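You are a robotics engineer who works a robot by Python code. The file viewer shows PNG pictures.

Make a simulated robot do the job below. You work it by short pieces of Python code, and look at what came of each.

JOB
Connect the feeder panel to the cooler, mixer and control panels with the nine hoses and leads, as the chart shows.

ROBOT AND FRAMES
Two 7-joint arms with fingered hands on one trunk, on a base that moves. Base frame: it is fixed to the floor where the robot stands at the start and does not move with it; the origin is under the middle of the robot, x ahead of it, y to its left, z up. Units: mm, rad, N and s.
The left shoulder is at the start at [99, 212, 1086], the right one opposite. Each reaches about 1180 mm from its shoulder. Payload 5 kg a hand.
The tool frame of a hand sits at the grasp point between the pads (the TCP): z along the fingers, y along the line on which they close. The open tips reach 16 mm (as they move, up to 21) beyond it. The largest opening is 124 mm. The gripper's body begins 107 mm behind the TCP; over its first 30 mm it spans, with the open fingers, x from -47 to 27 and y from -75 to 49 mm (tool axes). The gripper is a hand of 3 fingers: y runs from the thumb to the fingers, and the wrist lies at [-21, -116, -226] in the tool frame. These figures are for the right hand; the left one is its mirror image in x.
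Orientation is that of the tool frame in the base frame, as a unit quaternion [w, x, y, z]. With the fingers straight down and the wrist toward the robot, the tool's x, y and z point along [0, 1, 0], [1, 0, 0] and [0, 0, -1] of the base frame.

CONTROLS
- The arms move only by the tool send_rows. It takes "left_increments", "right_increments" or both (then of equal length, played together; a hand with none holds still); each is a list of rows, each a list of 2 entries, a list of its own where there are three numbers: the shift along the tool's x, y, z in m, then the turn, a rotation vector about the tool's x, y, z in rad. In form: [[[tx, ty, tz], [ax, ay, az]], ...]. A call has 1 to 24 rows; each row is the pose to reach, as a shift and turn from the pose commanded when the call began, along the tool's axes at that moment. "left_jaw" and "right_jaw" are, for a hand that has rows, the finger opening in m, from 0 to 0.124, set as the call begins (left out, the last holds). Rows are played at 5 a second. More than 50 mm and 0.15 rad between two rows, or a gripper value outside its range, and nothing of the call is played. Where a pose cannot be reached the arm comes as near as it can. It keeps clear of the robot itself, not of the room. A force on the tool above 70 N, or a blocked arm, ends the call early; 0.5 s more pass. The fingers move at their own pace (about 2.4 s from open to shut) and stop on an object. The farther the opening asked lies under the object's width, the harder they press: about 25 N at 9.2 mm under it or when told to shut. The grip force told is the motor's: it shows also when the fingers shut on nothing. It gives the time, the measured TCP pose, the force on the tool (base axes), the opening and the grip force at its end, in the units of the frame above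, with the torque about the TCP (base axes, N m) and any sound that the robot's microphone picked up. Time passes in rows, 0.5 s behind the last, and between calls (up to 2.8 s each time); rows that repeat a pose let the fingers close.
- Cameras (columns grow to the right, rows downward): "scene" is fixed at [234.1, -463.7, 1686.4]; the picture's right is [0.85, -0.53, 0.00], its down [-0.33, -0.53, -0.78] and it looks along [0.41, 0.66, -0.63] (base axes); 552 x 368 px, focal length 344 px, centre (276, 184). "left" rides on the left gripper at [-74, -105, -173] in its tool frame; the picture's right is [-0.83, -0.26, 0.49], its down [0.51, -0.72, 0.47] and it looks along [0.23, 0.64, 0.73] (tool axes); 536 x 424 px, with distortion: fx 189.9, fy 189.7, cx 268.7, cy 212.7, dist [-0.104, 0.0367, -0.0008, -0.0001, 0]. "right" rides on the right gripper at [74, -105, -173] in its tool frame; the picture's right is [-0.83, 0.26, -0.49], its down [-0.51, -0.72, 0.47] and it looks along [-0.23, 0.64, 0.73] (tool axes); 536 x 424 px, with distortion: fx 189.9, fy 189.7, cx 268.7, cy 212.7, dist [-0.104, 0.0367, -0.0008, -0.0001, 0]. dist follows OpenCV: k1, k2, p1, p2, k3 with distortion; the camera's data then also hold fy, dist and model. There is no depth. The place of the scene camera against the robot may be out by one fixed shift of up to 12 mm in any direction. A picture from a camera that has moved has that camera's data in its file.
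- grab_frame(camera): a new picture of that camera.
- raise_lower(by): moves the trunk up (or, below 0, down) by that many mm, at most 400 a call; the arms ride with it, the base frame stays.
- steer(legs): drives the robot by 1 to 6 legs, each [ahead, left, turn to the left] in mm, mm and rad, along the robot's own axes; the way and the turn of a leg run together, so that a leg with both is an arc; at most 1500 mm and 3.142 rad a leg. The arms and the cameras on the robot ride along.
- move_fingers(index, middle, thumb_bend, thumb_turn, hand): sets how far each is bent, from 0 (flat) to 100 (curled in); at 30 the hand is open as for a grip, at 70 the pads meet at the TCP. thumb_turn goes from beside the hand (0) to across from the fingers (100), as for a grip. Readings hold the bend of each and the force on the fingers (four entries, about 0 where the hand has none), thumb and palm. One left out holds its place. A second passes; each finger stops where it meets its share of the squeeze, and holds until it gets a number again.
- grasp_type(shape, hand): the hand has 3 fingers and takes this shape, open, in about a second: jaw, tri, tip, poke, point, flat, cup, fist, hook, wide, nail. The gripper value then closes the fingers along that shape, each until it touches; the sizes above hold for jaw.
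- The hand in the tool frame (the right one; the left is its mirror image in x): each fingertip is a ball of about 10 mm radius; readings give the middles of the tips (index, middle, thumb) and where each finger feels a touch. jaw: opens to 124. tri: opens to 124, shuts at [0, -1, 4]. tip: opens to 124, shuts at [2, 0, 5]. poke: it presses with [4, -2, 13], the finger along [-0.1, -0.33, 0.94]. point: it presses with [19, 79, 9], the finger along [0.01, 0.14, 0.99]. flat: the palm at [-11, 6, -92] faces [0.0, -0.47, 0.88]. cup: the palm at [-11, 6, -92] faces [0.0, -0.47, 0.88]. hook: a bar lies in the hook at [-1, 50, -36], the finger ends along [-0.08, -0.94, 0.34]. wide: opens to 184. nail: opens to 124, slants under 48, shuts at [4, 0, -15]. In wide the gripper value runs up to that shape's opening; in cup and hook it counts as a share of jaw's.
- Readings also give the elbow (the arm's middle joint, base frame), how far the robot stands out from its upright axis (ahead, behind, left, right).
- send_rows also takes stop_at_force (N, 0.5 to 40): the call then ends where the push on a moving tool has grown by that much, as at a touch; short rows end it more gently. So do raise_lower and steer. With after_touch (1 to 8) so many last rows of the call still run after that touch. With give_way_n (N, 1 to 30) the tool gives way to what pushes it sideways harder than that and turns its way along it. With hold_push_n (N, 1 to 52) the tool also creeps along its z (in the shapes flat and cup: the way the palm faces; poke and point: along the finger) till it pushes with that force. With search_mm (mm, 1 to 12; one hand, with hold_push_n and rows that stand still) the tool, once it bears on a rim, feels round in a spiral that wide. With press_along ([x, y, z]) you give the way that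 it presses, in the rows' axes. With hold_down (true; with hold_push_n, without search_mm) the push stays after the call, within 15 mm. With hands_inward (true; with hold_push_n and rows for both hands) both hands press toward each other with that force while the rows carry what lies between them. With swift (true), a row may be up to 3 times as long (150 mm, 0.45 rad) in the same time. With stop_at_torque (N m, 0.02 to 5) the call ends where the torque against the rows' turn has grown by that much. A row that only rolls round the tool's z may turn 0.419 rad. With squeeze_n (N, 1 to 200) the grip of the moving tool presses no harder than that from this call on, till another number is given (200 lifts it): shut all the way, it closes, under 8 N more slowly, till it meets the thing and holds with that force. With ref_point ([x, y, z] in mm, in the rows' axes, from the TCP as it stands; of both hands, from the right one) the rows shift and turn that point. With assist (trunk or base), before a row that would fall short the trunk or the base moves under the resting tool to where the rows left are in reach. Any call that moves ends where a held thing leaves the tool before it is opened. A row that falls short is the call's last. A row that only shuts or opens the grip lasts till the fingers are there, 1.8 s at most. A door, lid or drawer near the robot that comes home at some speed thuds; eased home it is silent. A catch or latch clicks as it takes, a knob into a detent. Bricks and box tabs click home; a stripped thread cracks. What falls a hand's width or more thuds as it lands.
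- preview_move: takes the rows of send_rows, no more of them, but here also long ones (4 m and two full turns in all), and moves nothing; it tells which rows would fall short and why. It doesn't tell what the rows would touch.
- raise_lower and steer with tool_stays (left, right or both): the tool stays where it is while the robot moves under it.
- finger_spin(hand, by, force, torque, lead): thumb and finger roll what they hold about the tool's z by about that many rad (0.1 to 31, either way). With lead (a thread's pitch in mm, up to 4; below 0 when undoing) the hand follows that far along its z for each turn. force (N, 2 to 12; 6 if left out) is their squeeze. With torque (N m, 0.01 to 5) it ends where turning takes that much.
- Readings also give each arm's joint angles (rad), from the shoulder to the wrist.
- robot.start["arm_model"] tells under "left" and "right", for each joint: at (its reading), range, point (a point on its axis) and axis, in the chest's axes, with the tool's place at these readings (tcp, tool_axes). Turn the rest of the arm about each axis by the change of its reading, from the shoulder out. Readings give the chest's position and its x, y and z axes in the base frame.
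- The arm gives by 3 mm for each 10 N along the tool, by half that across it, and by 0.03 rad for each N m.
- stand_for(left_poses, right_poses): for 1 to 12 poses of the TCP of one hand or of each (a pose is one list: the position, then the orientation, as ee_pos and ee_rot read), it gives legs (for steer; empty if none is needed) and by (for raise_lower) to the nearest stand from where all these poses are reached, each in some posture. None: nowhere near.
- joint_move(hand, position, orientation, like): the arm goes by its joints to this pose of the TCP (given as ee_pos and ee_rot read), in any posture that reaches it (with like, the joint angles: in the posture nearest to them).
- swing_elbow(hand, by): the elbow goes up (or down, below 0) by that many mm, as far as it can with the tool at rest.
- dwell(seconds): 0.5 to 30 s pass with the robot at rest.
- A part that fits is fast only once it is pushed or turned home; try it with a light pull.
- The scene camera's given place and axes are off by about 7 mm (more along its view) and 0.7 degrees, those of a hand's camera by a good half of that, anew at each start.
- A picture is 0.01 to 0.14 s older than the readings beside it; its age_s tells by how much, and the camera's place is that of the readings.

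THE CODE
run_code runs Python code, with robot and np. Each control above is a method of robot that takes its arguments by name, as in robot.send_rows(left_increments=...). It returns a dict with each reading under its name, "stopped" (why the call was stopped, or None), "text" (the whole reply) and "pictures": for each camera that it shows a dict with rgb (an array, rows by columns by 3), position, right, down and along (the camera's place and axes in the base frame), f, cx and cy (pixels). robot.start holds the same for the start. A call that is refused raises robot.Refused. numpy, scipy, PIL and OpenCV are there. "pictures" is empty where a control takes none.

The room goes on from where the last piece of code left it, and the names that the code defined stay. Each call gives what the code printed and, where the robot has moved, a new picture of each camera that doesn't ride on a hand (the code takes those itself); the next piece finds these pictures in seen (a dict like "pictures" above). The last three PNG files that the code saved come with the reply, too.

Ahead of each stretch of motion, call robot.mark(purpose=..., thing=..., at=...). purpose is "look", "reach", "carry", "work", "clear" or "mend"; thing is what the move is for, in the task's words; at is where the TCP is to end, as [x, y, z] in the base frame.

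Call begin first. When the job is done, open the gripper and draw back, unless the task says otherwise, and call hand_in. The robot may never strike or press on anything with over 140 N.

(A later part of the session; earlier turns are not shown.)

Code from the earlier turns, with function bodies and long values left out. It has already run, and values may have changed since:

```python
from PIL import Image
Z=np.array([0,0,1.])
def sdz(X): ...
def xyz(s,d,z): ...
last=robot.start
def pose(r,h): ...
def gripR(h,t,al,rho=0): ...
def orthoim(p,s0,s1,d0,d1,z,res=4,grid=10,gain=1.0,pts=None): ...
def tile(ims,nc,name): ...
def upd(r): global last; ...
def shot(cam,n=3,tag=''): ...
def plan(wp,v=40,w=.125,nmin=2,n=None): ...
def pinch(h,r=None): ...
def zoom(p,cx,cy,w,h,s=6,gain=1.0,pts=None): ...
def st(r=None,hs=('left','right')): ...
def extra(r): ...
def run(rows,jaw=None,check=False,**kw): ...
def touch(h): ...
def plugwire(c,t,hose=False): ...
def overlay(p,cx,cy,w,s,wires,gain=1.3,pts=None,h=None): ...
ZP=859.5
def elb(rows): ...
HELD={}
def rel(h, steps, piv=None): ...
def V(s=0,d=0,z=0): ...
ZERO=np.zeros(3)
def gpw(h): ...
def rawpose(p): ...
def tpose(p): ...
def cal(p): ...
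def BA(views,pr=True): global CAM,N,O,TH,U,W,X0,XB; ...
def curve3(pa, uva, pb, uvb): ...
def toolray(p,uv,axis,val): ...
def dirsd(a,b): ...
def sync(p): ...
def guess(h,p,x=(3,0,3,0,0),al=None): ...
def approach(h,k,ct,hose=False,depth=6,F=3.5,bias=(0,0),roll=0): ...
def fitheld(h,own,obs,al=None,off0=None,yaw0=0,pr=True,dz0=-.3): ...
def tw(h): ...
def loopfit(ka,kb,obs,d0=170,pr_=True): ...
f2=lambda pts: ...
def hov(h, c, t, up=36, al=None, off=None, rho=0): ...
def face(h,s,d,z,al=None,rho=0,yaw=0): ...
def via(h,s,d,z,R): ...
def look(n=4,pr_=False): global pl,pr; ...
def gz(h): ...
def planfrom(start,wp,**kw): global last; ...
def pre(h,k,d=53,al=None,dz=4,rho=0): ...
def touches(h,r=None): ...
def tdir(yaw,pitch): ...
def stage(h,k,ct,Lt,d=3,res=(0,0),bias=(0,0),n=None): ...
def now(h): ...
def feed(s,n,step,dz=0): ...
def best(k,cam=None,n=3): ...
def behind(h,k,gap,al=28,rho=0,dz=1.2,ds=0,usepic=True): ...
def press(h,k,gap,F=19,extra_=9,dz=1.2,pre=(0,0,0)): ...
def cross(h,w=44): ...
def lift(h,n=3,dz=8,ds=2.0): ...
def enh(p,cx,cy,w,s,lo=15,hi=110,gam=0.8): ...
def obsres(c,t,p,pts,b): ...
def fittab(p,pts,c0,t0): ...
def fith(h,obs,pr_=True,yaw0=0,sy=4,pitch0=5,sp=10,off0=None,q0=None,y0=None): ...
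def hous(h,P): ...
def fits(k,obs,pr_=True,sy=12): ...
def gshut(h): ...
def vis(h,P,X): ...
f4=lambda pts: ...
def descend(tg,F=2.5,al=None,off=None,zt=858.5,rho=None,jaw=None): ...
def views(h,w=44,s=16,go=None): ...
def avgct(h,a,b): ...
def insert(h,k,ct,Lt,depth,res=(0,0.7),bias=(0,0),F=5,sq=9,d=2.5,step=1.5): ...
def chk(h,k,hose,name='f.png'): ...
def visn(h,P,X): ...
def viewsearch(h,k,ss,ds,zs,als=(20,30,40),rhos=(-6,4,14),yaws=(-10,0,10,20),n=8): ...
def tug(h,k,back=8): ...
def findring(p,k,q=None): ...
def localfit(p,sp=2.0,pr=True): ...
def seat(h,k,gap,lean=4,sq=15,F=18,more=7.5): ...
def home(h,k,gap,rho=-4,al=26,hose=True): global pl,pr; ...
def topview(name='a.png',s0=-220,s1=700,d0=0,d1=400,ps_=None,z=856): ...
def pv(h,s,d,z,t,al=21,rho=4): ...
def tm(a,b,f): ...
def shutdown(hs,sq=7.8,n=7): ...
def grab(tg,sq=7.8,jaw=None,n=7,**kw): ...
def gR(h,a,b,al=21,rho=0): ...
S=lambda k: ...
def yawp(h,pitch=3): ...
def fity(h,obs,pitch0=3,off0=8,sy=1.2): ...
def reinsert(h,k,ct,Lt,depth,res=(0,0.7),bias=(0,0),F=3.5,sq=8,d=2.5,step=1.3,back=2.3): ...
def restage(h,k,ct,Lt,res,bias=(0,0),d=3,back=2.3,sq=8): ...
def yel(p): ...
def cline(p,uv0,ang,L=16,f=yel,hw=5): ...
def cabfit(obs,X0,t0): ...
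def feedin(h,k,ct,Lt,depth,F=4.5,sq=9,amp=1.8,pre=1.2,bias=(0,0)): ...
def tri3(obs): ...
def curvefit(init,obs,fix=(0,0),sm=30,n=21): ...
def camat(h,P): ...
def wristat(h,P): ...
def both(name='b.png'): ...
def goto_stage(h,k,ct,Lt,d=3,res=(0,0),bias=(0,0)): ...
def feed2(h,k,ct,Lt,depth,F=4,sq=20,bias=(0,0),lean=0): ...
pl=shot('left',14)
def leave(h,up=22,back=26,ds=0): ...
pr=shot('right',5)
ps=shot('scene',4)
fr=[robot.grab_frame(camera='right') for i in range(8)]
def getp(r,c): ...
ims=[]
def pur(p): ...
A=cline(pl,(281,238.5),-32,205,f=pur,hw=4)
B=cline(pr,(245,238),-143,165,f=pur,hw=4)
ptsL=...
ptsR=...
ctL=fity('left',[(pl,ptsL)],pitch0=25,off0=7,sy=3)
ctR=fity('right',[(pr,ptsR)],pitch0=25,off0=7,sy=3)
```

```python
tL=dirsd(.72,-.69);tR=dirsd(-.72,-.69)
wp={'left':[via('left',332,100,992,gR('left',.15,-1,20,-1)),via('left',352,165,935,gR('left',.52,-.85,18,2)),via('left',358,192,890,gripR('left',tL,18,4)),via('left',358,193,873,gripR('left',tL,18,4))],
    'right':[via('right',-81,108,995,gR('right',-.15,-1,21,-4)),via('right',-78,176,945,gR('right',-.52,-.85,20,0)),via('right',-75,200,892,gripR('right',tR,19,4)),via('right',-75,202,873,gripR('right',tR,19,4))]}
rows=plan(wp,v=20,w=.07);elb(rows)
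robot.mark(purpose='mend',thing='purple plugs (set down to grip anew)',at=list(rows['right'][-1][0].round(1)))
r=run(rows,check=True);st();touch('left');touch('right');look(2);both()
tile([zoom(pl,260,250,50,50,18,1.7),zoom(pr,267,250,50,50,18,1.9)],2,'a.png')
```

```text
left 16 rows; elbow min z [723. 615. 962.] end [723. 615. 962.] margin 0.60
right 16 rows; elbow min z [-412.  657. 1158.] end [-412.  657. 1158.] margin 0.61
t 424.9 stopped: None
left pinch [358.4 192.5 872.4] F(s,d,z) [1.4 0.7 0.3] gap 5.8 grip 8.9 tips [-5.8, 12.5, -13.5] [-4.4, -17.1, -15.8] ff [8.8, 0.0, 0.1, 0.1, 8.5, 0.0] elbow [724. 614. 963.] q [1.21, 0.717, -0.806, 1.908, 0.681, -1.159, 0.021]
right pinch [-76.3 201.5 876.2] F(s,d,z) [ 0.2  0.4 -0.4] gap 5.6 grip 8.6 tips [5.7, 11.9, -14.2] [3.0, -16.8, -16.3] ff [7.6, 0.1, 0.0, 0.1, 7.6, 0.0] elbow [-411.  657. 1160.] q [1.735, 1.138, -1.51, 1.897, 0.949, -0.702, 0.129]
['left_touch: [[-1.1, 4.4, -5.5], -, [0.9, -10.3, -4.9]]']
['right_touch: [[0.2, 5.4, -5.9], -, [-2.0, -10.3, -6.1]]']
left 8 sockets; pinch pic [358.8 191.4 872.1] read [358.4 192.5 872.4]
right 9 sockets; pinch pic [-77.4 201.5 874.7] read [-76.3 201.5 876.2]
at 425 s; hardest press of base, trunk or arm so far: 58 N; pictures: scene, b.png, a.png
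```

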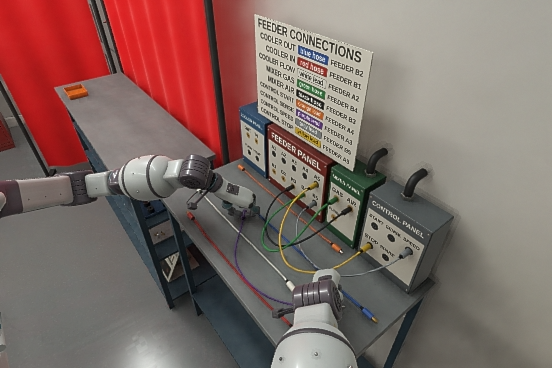

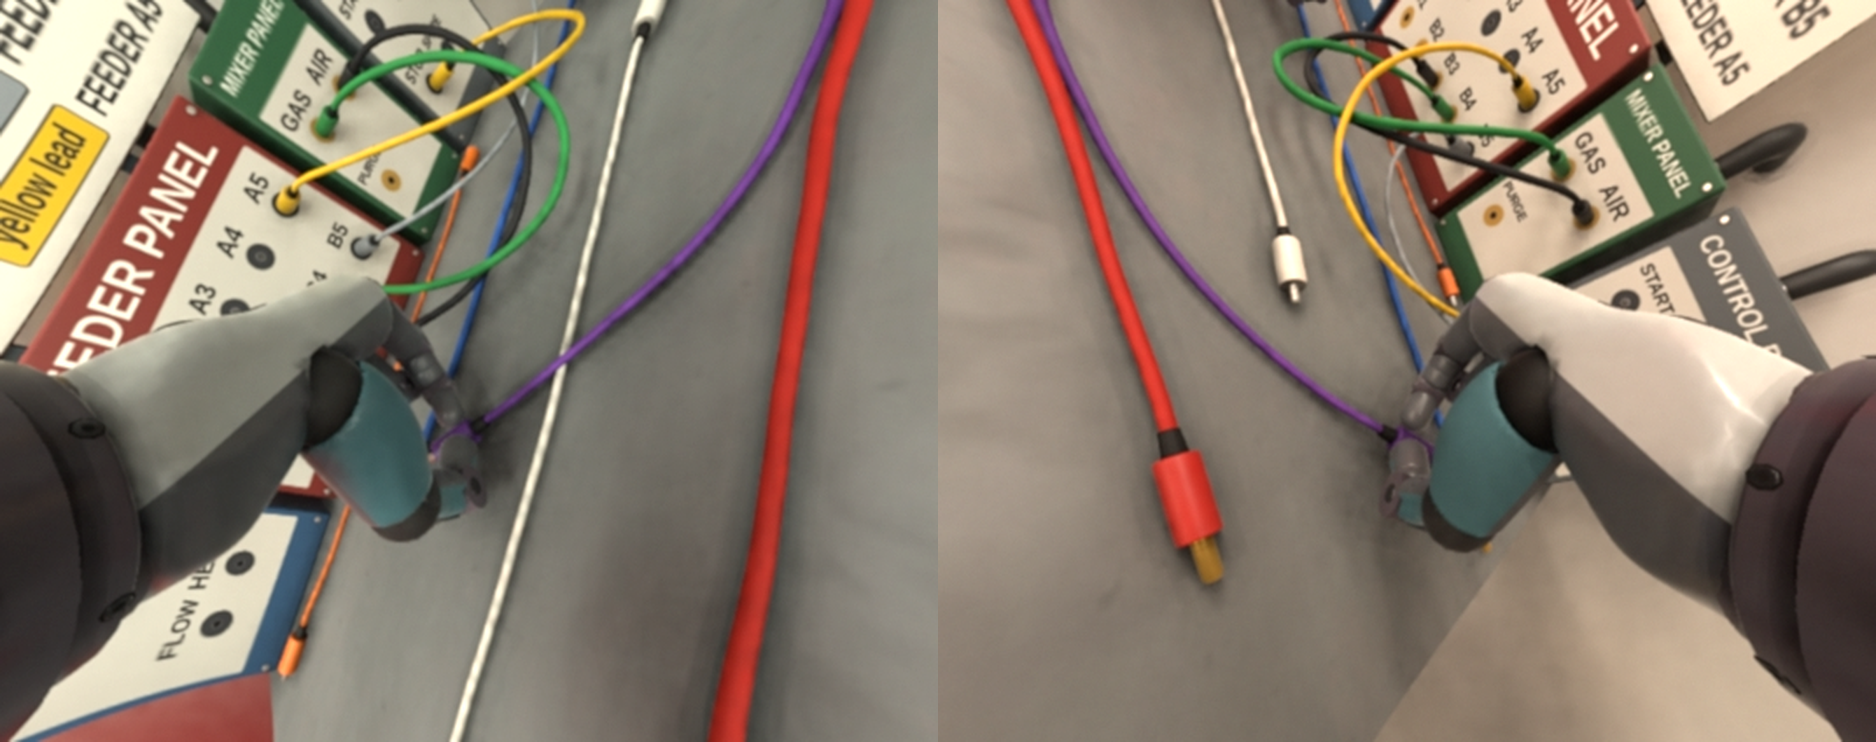

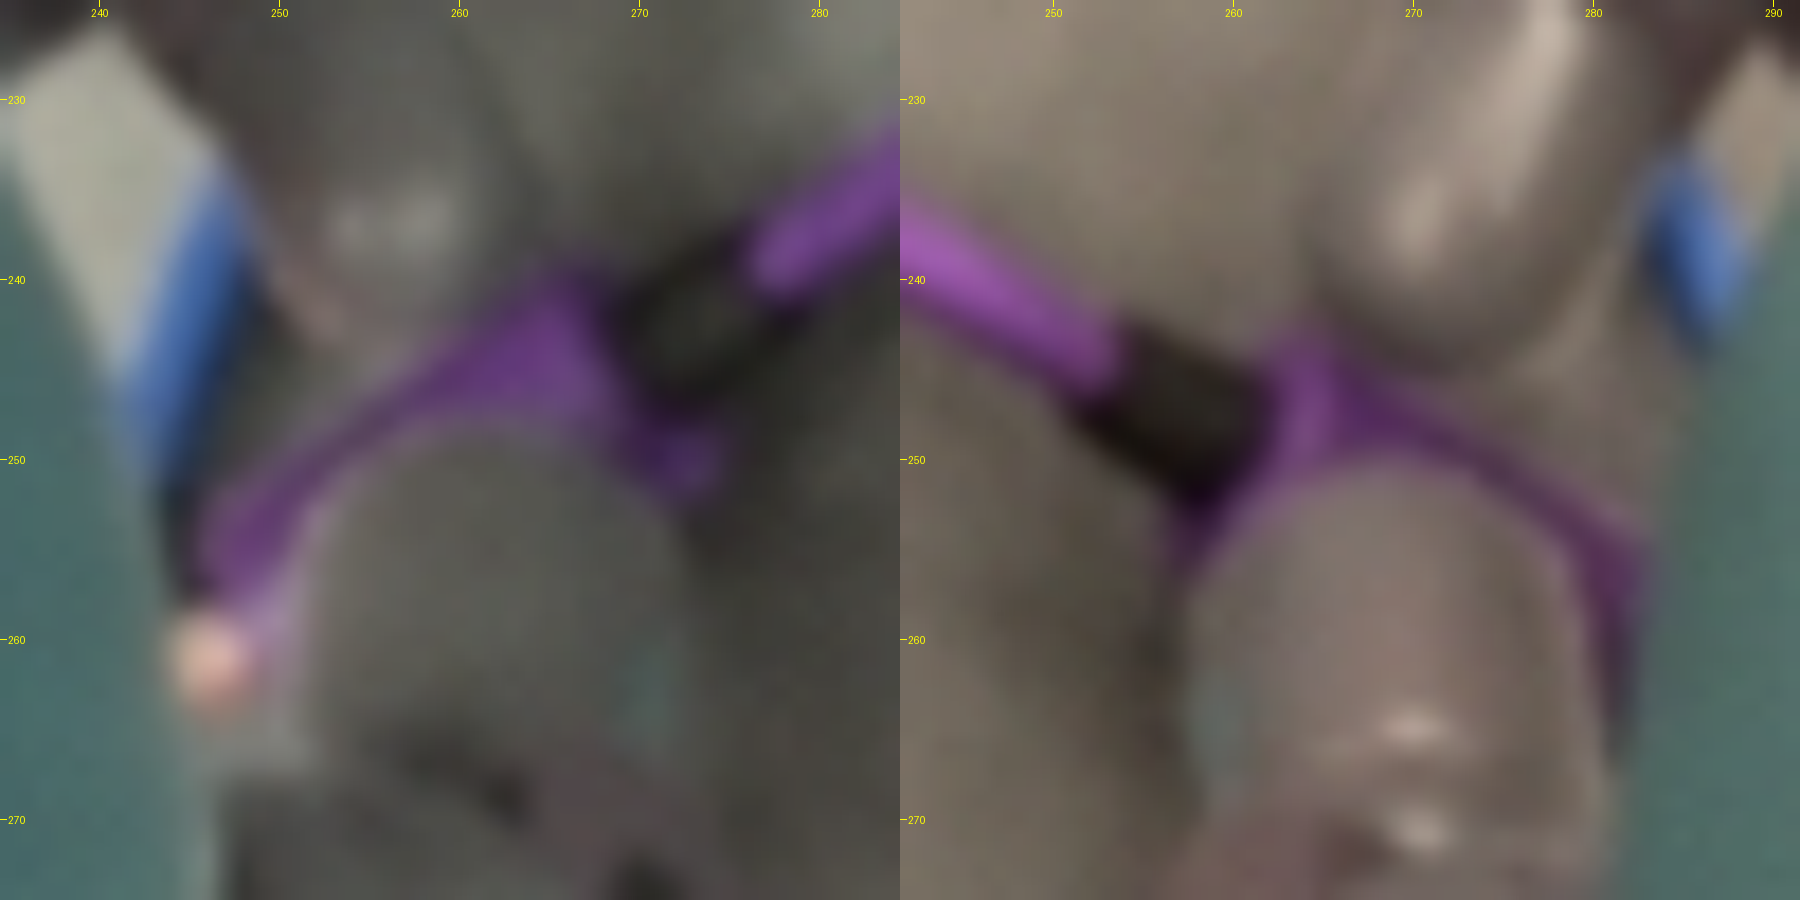

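```python
r=run({'left':rel('left',[(V(0,0,-1),ZERO)]),'right':rel('right',[(V(0,0,-4),ZERO)])})
rows={h:rel(h,[(ZERO,ZERO),(V(0,0,-1),np.cross(t,Z)*np.radians(2.5)),(V(0,0,-2),np.cross(t,Z)*np.radians(5))],pinch(h)) for h,t in (('left',tL),('right',tR))}
print([np.degrees(np.arcsin(rows[h][-1][1][:,2]@t)) for h,t in (('left',tL),('right',tR))])
r=run(rows,jaw={'left':22,'right':22});st();look(4)
tile([zoom(pl,262,250,50,50,18,1.7),zoom(pr,265,250,50,50,18,1.9),orthoim(cal(pl),320,410,150,240,ZP,res=10,gain=1.6),orthoim(cal(pr),-125,-35,155,245,ZP,res=10,gain=1.8)],2,'a.png')
```

```text
[np.float64(23.0304846093621), np.float64(23.758166995295998)]
t 427.8 stopped: None
left pinch [357.4 190.4 868.3] F(s,d,z) [ 0.2 -0.1  0.3] gap 23.4 grip 0.1 tips [-4.9, 21.3, -14.0] [-2.7, -22.3, -16.0] ff [0.0, 0.0, 0.0, 0.0, 0.0, 0.0] elbow [724. 613. 961.] q [1.199, 0.714, -0.829, 1.936, 0.572, -1.161, 0.031]
right pinch [-75.8 201.3 870.1] F(s,d,z) [ 0.1  0.5 -0.3] gap 22.4 grip 0.0 tips [4.8, 21.2, -15.4] [2.7, -22.3, -16.1] ff [0.0, 0.1, 0.1, 0.0, 0.1, 0.0] elbow [-413.  660. 1153.] q [1.702, 1.136, -1.499, 1.93, 0.791, -0.723, 0.201]
left 8 sockets; pinch pic [357.3 189.9 869.6] read [357.4 190.4 868.3]
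right 6 sockets; pinch pic [-75.8 200.1 870.1] read [-75.8 201.3 870.1]
at 428 s; hardest press of base, trunk or arm so far: 58 N; pictures: scene, a.png
```

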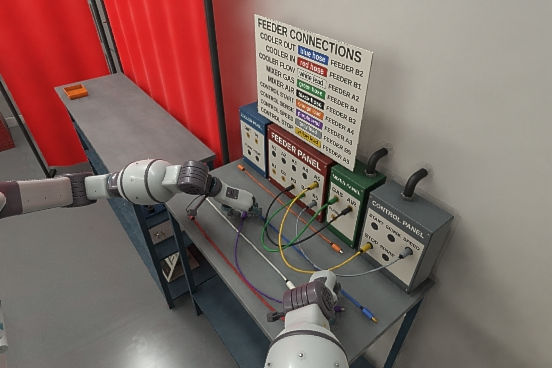

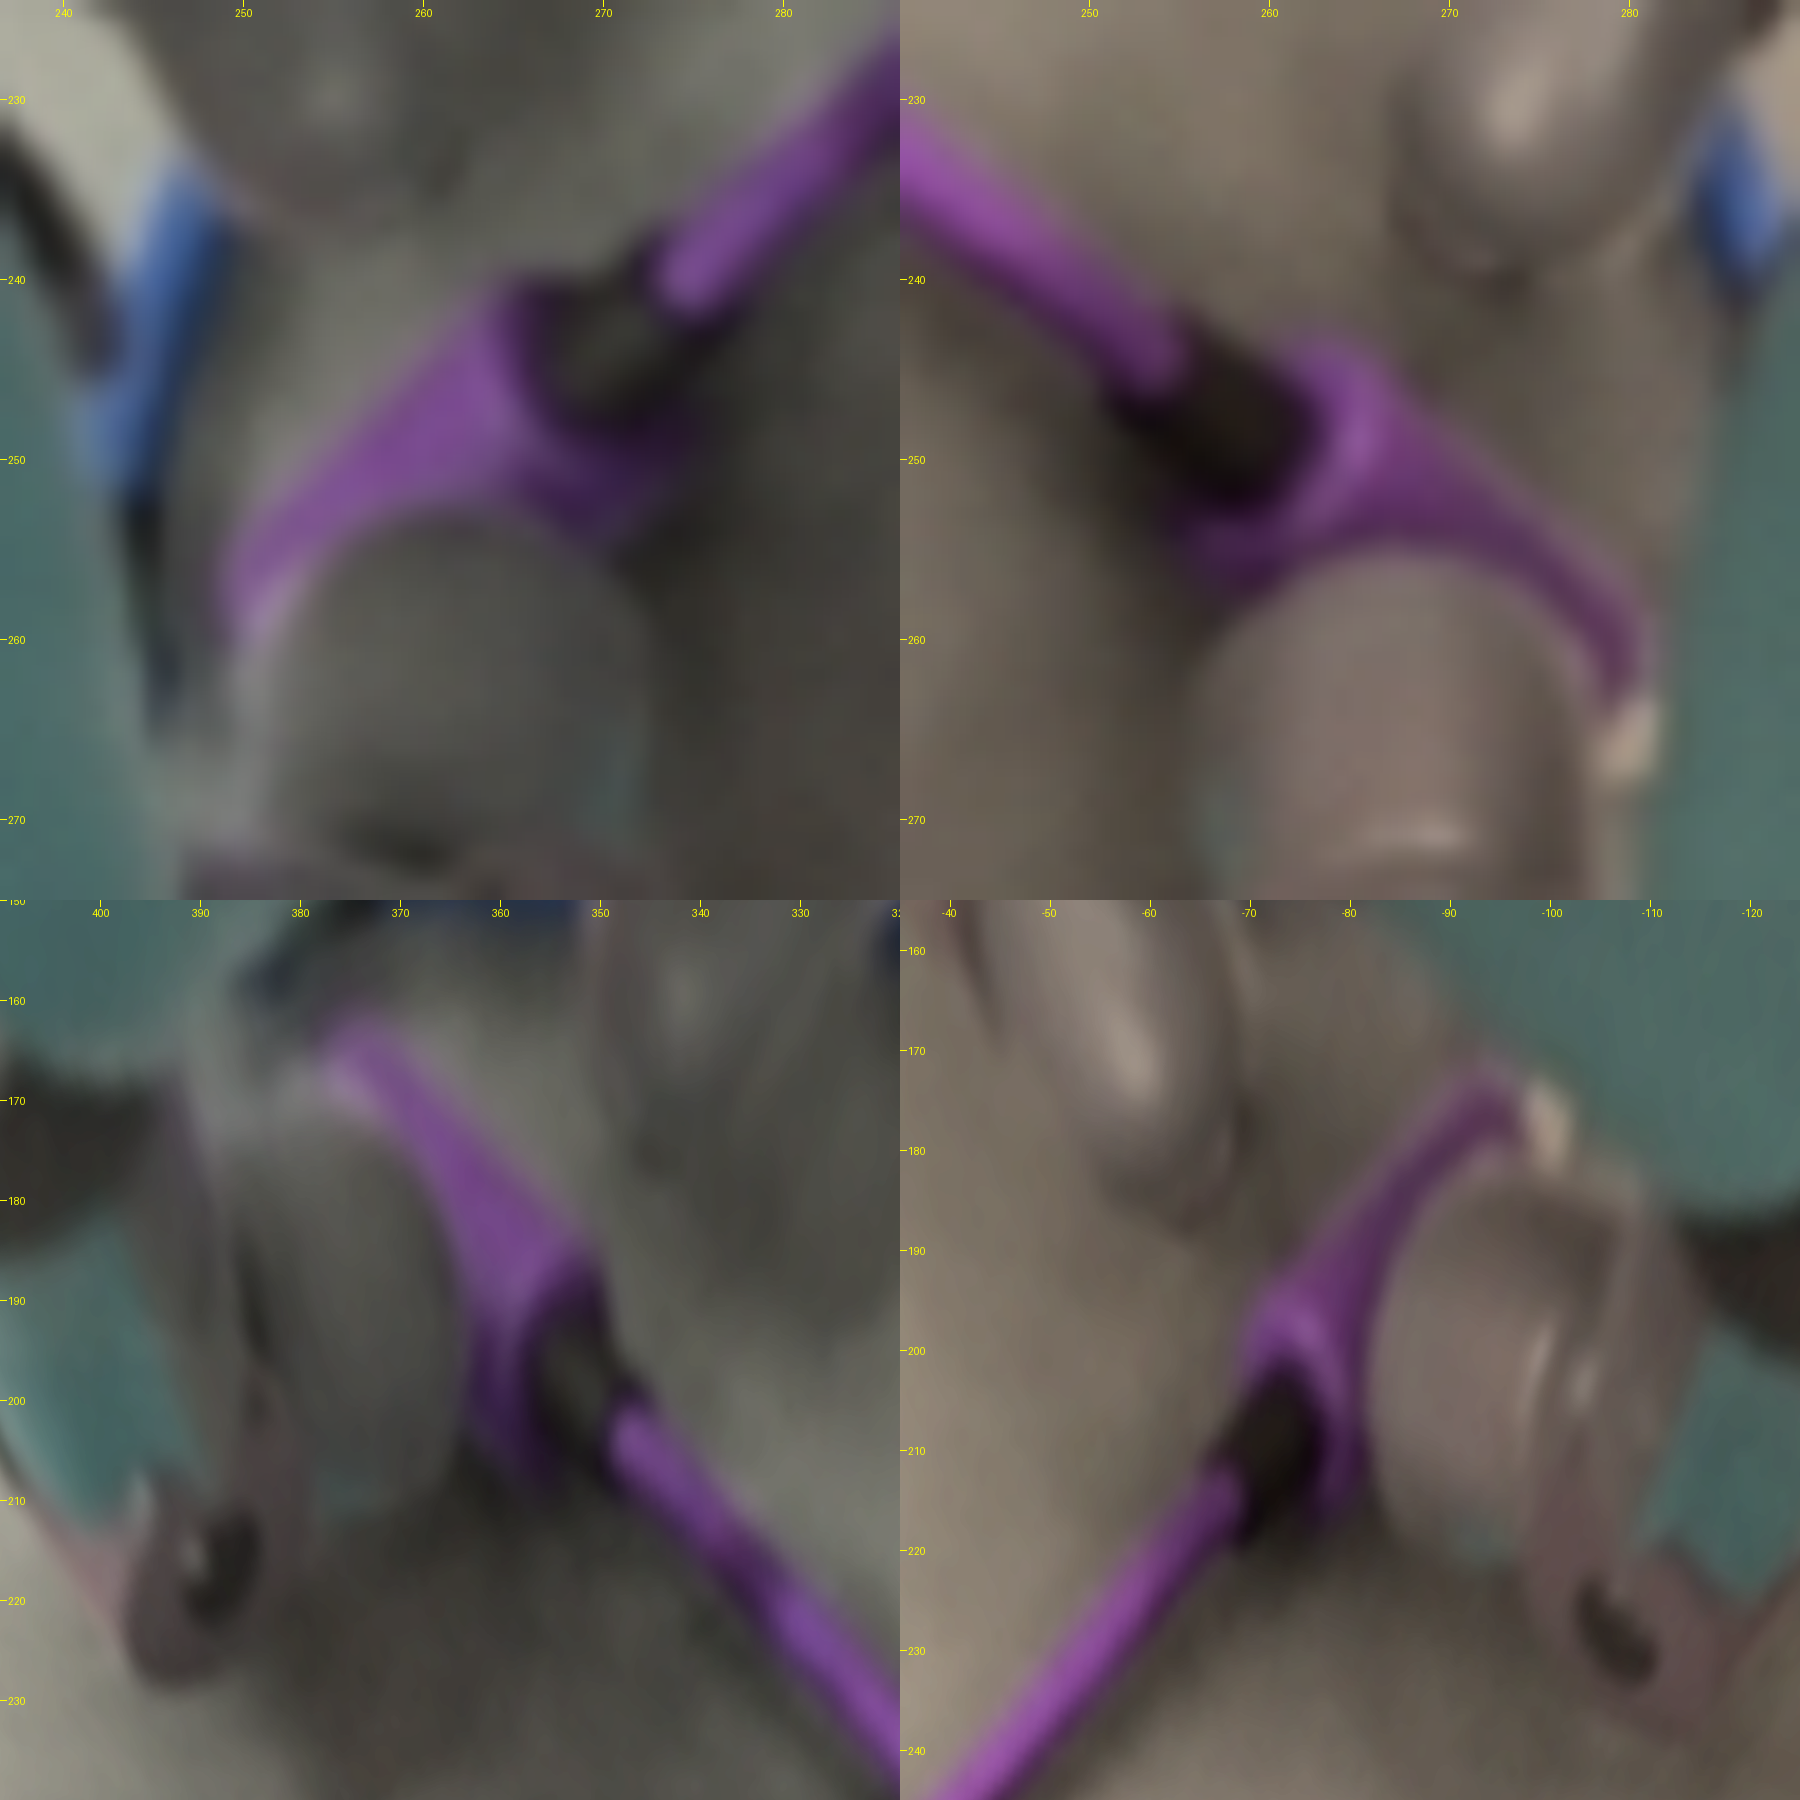

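```python
ppL=[('R',(265.3,239.5)),('R',(275.5,248.5)),('edge',(260,244.3)),('edge',(254,250.3)),('edge',(271,254.5)),('F',(248.6,256.5)),('F',(249.3,260)),('axis',(274.5,239.8)),('axis',(270.3,244))]
ppR=[('R',(263.3,242.7)),('R',(254,253.5)),('R',(256,257.3)),('edge',(269,247.3)),('edge',(275,252.5)),('edge',(279,256)),('F',(281.5,260)),('axis',(253.5,244)),('axis',(258.3,248.3))]
cL,tL=fittab(pl,ppL,xyz(364,185,ZP),tL);cR,tR=fittab(pr,ppR,xyz(-83,195,ZP),tR)
AL=24;OFF=7.0
robot.mark(purpose='mend',thing='purple plugs (grip anew)',at=list((pose(last,'right')[0]-8*Z).round(1)))
ok=grab({'left':(cL,tL),'right':(cR,tR)},n=6)
look(6);pl_tab,pr_tab=pl,pr;tile([zoom(pl,257,248,44,44,20,1.9),zoom(pr,270,248,44,44,20,2.0)],2,'a.png')
```

```text
table fit centre [364.51 186.73 859.5 ] dir(s,d) 0.7135599621573249 -0.7005941624121896 cost 2.0 [ 0.1  1.  -0.1  0.3  1.1  1.1  0.3 -0.5 -0.5  0.   0.1 -0. ]
table fit centre [-83.96 195.92 859.5 ] dir(s,d) -0.6562004524127021 -0.7545866194502558 cost 4.3 [ 1.4  0.3  2.3  0.2  0.1 -0.2  0.7  0.8  0.2 -0.   0.   0.3]
left shift [1.5 0.2 0. ] turn 1.0
right shift [-2.4  0.2  0. ] turn 4.5
>> the right forearm leant on something, up to 30 N | stopped in row 4 (left hand): the force on the tool changed by as much as was asked; the commanded pose now lies on the row's line, as far along as the tool got
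>> the right forearm leant on something, up to 39 N
t 430.4 stopped: None
left pinch [360.  191.9 862.5] F(s,d,z) [-0.2 -0.7  1.1] gap 23.5 grip 0.1 tips [-4.9, 21.3, -14.0] [-2.6, -21.7, -16.4] ff [0.0, 0.0, 0.0, 0.0, 1.8, 0.0] elbow [723. 618. 959.] q [1.192, 0.712, -0.838, 1.93, 0.553, -1.159, 0.026]
right pinch [-76.5 198.2 866.9] F(s,d,z) [0.9 0.2 0. ] gap 22.6 grip 0.1 tips [4.8, 21.2, -15.4] [3.2, -22.3, -15.8] ff [0.0, 0.1, 0.0, 0.0, 0.0, 0.0] elbow [-412.  660. 1153.] q [1.702, 1.141, -1.511, 1.904, 0.85, -0.648, 0.089]
pinch too high, not closing
left 7 sockets; pinch pic [360.2 191.1 862.9] read [360.  191.9 862.5]
right 5 sockets; pinch pic [-77.3 197.9 866.2] read [-76.5 198.2 866.9]
at 430 s; hardest press of base, trunk or arm so far: 58 N; pictures: scene, a.png
```

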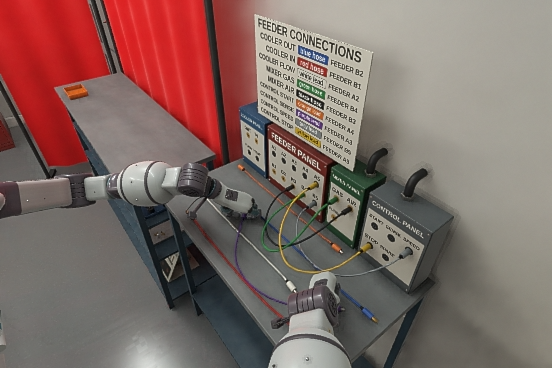

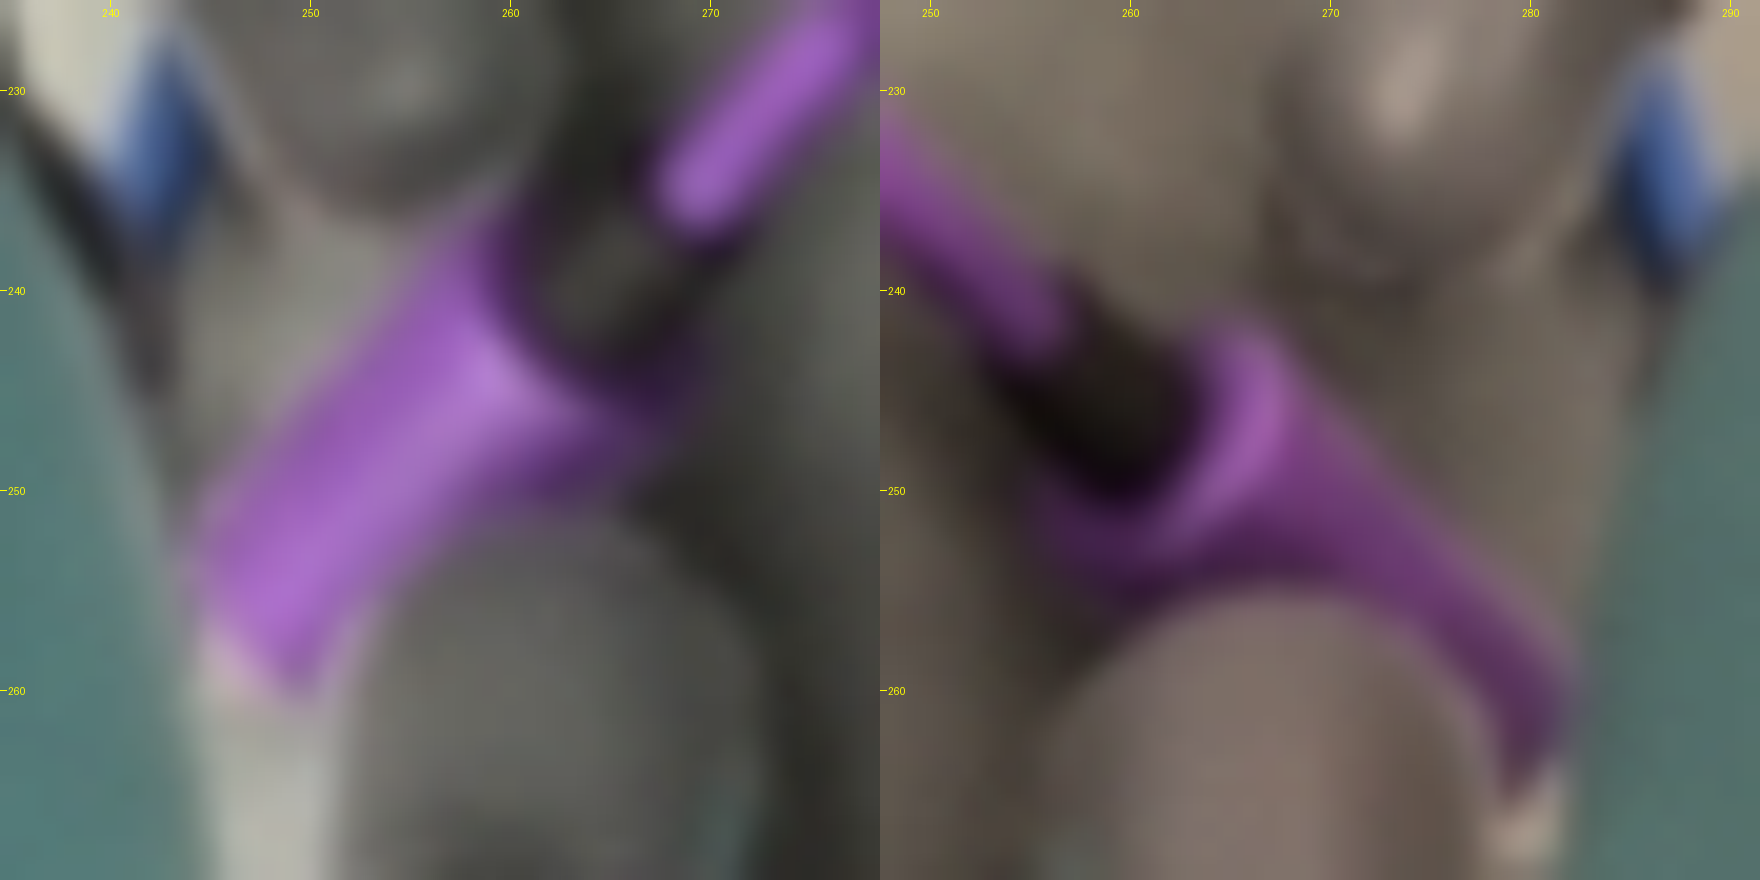

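```python
robot.mark(purpose='mend',thing='right elbow (lift it off the workbench)',at=list(pose(last,'right')[0].round(1)))
r=upd(robot.swing_elbow(hand='right',by=70));extra(r);st();look(4)
tile([zoom(pl,257,248,44,44,20,1.9),zoom(pr,270,248,44,44,20,2.0)],2,'a.png')
```

```text
>> the right forearm leant on something, up to 42 N
t 432.0 stopped: None
left pinch [357.4 190.7 862.6] F(s,d,z) [ 1.2 -0.3  0.7] gap 23.4 grip 0.1 tips [-4.9, 21.3, -14.0] [-2.3, -21.5, -17.2] ff [0.0, 0.0, 0.0, 0.0, 0.3, 0.0] elbow [726. 619. 957.] q [1.189, 0.712, -0.84, 1.929, 0.55, -1.155, 0.026]
right pinch [-76.5 201.3 862.1] F(s,d,z) [-0.3 -1.2  3.8] gap 22.6 grip 0.0 tips [4.8, 21.2, -15.4] [2.6, -21.2, -17.2] ff [0.0, 0.0, 0.0, 0.0, 4.9, 0.0] elbow [-409.  642. 1216.] q [2.049, 1.115, -1.957, 1.904, 0.791, -0.527, 0.29]
left 8 sockets; pinch pic [359.  190.5 862.6] read [357.4 190.7 862.6]
right 5 sockets; pinch pic [-77.4 199.9 862. ] read [-76.5 201.3 862.1]
at 432 s; hardest press of base, trunk or arm so far: 58 N; pictures: scene, a.png
```

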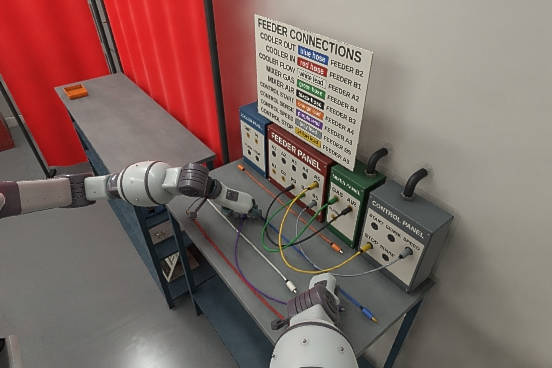

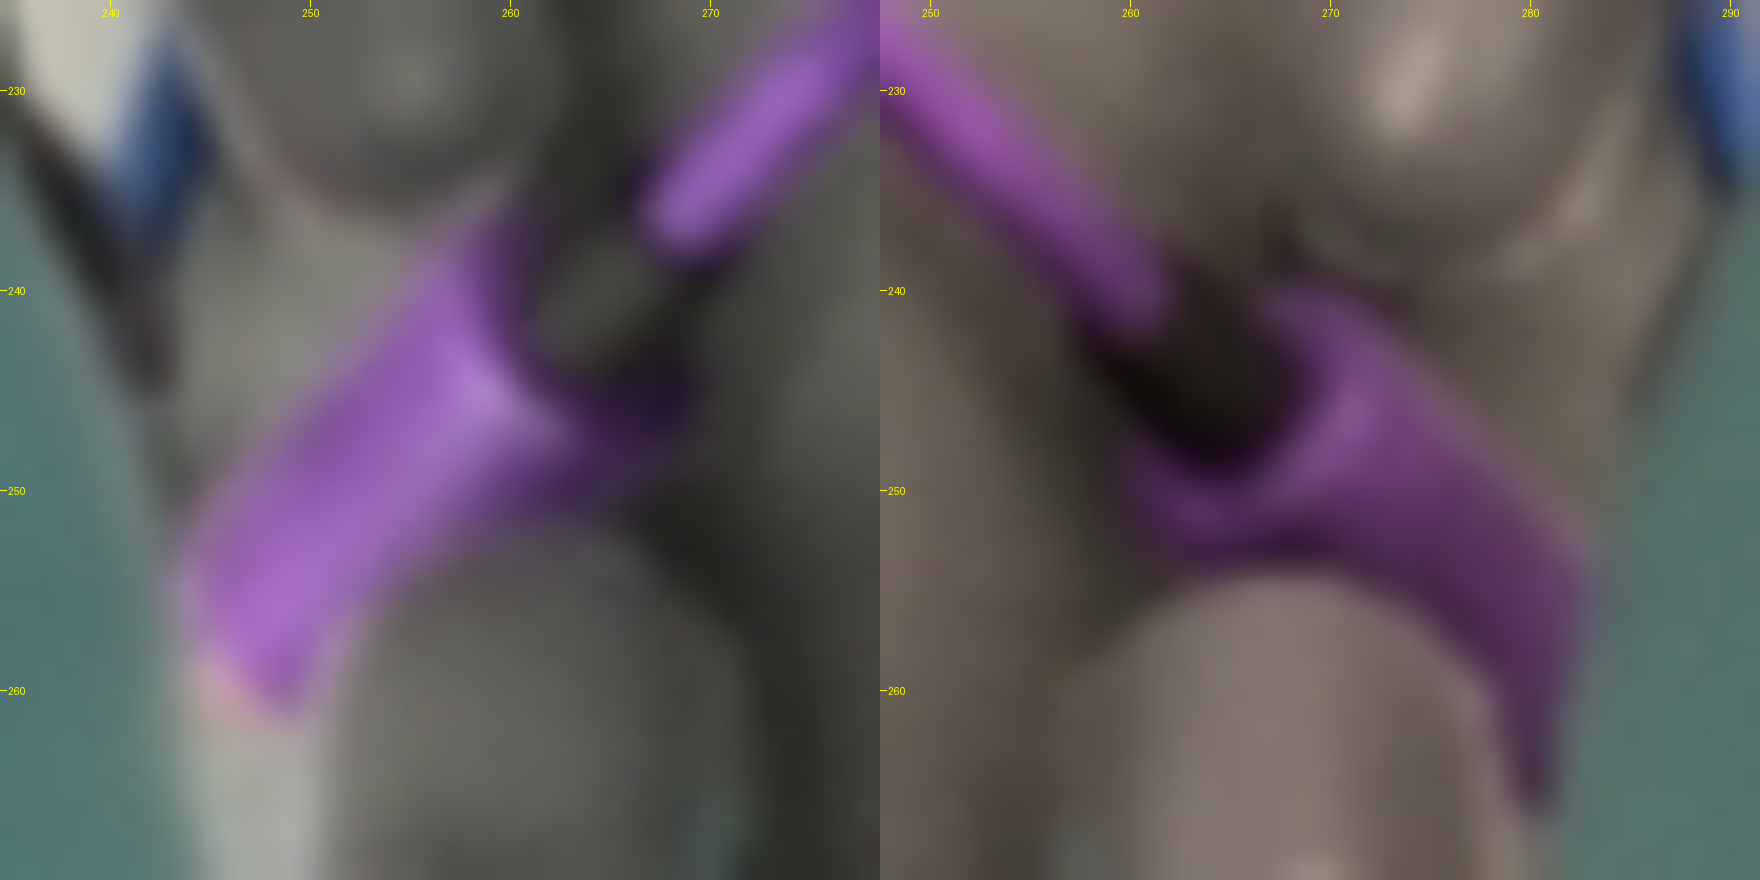

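```python
rows={'left':rel('left',[(tL*1.3-Z*.5,ZERO)]+[(tL*1.3-Z*1.5,ZERO)]*5),'right':rel('right',[(tR*1.5+Z*.5,ZERO)]+[(tR*1.5,ZERO)]*5)}
robot.mark(purpose='mend',thing='purple plugs (grip anew)',at=list(rows['right'][-1][0].round(1)))
r=run(rows,jaw={'left':0,'right':0},squeeze_n=7.8,hold_push_n=3);st();touch('left');touch('right')
look(6);pl_tab,pr_tab=pl,pr;tile([zoom(pl,257,248,44,44,20,1.9),zoom(pr,270,248,44,44,20,2.0)],2,'a.png')
```

```text
t 433.8 stopped: None
left pinch [359.3 190.7 861.4] F(s,d,z) [-1.6 -0.3  3.7] gap 9.9 grip 7.6 tips [-6.1, 14.3, -14.9] [-2.5, -16.7, -17.0] ff [9.5, 0.0, 0.0, 0.1, 5.7, 0.1] elbow [726. 619. 957.] q [1.189, 0.712, -0.838, 1.925, 0.552, -1.15, 0.024]
right pinch [-79.4 201.  862.3] F(s,d,z) [ 1.6 -0.5  4.1] gap 10.5 grip 7.6 tips [5.5, 13.8, -14.9] [3.5, -16.6, -16.8] ff [8.1, 0.1, 0.0, 0.1, 4.7, 0.0] elbow [-409.  641. 1219.] q [2.047, 1.115, -1.955, 1.901, 0.794, -0.524, 0.284]
['left_touch: [[-7.0, 6.9, -9.8], -, [-4.6, -7.5, -15.9]]']
['right_touch: [[6.7, 7.0, -10.4], -, [4.4, -9.1, -14.8]]']
left 8 sockets; pinch pic [359.8 190.4 862.5] read [359.3 190.7 861.4]
right 5 sockets; pinch pic [-79.1 200.1 861. ] read [-79.4 201.  862.3]
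at 434 s; hardest press of base, trunk or arm so far: 58 N; pictures: scene, a.png
```

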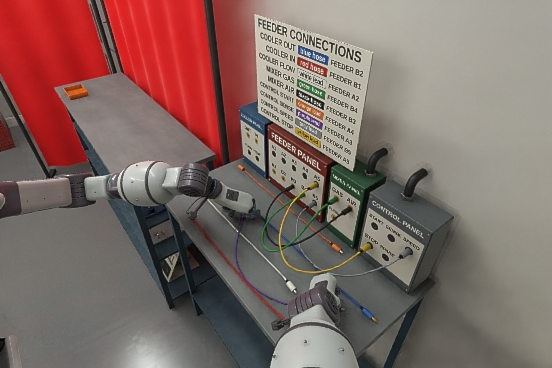

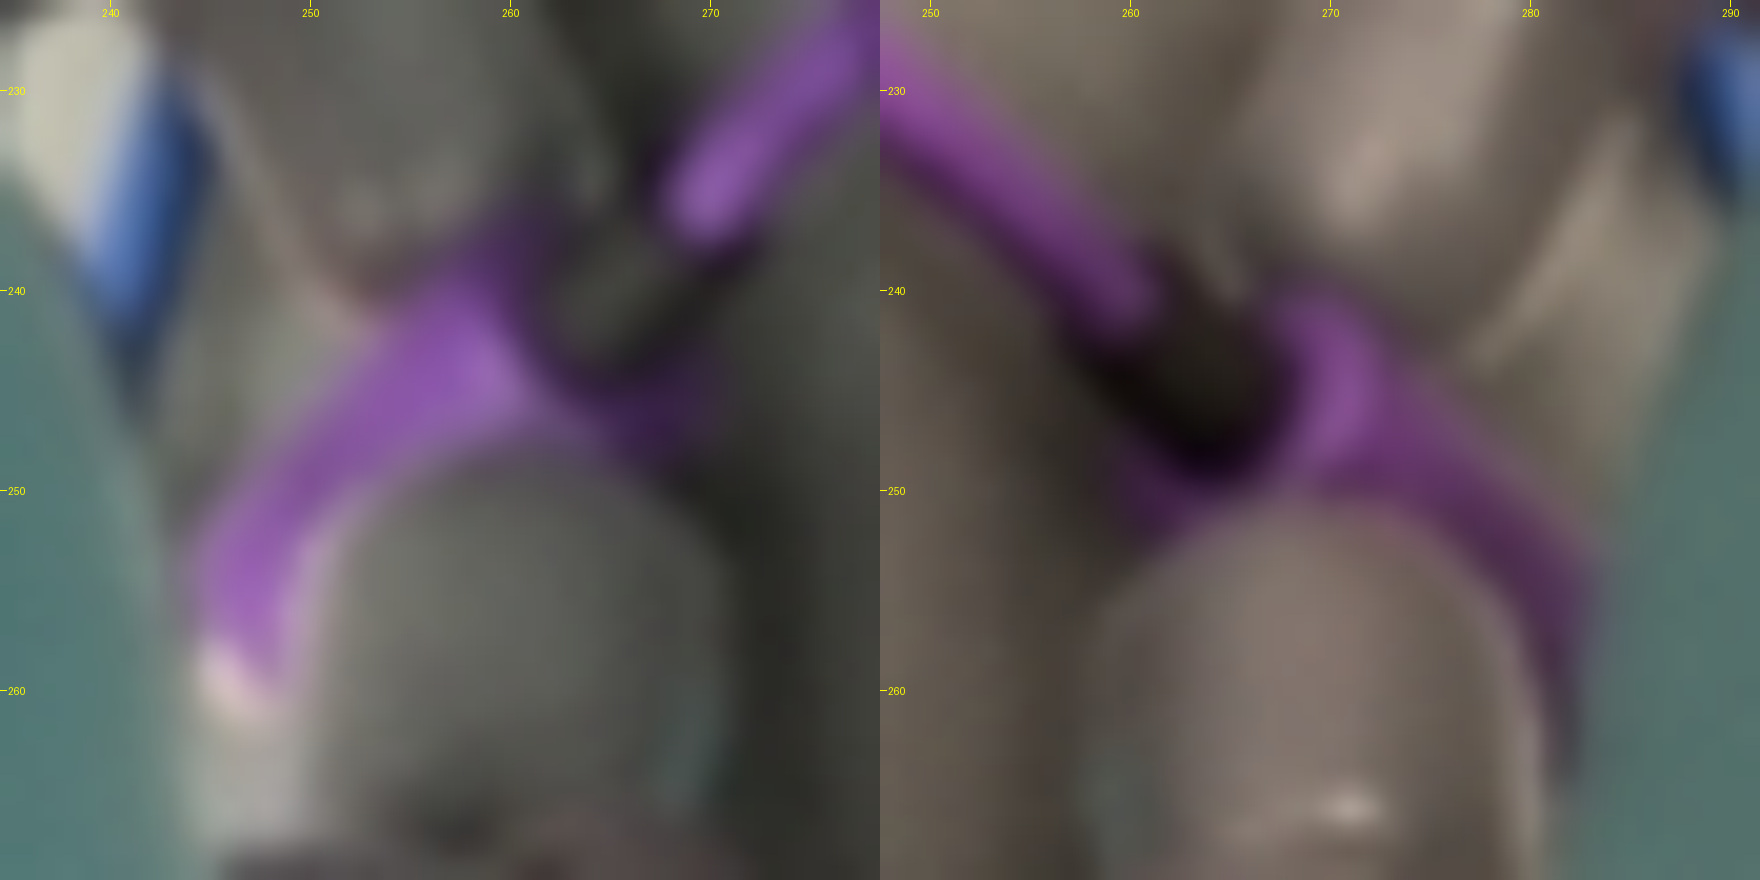

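```python
import inspect
st();touch('left');touch('right')
sc=shot('scene',2)
Image.fromarray(np.clip(sc['rgb']*1.1,0,255).astype(np.uint8)).resize((1656,1104),Image.LANCZOS).save('s.png')
both()
print(HELD)
```

```text
        elif a in('F','R','H'):
            e1=np.cross(t,Z);e1/=np.linalg.norm(e1);e2=np.cross(e1,t);rho=FIL if a!='H' else FIL*.3
            P=proj(q,c+(HL_-rho)*(1 if a=='F' else -1)*t+(7.9-rho)*(np.cos(PH)[:,None]*e1+np.sin(PH)[:,None]*e2));A=P[:-1];D=P[1:]-A
            tt=np.clip(((uv-A)*D).sum(1)/(D*D).sum(1),0,1);e=uv-A-tt[:,None]*D;i=(e*e).sum(1).argmin();dd=np.linalg.norm(e[i])*np.sign(e[i]@(A[i]-P[:-1].mean(0)))
            res.append((dd-(rho/sc if a!='H' else 0))/(.4 if a!='H' else .7))
        else: res+=list((proj(q,c+a*t)[0]-uv)/.45)
    return res

t 433.8 stopped: None
left pinch [359.3 190.7 861.4] F(s,d,z) [-1.6 -0.3  3.7] gap 9.9 grip 7.6 tips [-6.1, 14.3, -14.9] [-2.5, -16.7, -17.0] ff [9.5, 0.0, 0.0, 0.1, 5.7, 0.1] elbow [726. 619. 957.] q [1.189, 0.712, -0.838, 1.925, 0.552, -1.15, 0.024]
right pinch [-79.4 201.  862.3] F(s,d,z) [ 1.6 -0.5  4.1] gap 10.5 grip 7.6 tips [5.5, 13.8, -14.9] [3.5, -16.6, -16.8] ff [8.1, 0.1, 0.0, 0.1, 4.7, 0.0] elbow [-409.  641. 1219.] q [2.047, 1.115, -1.955, 1.901, 0.794, -0.524, 0.284]
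['left_touch: [[-7.0, 6.9, -9.8], -, [-4.6, -7.5, -15.9]]']
['right_touch: [[6.7, 7.0, -10.4], -, [4.4, -9.1, -14.8]]']
{'left': (array([ 2.1 , -1.65, -4.62]), array([0.99, 0.09, 0.14])), 'right': (array([-1.93, -2.46, -4.04]), array([-0.97,  0.08,  0.23]))}
at 434 s; hardest press of base, trunk or arm so far: 58 N; pictures: s.png, b.png
```

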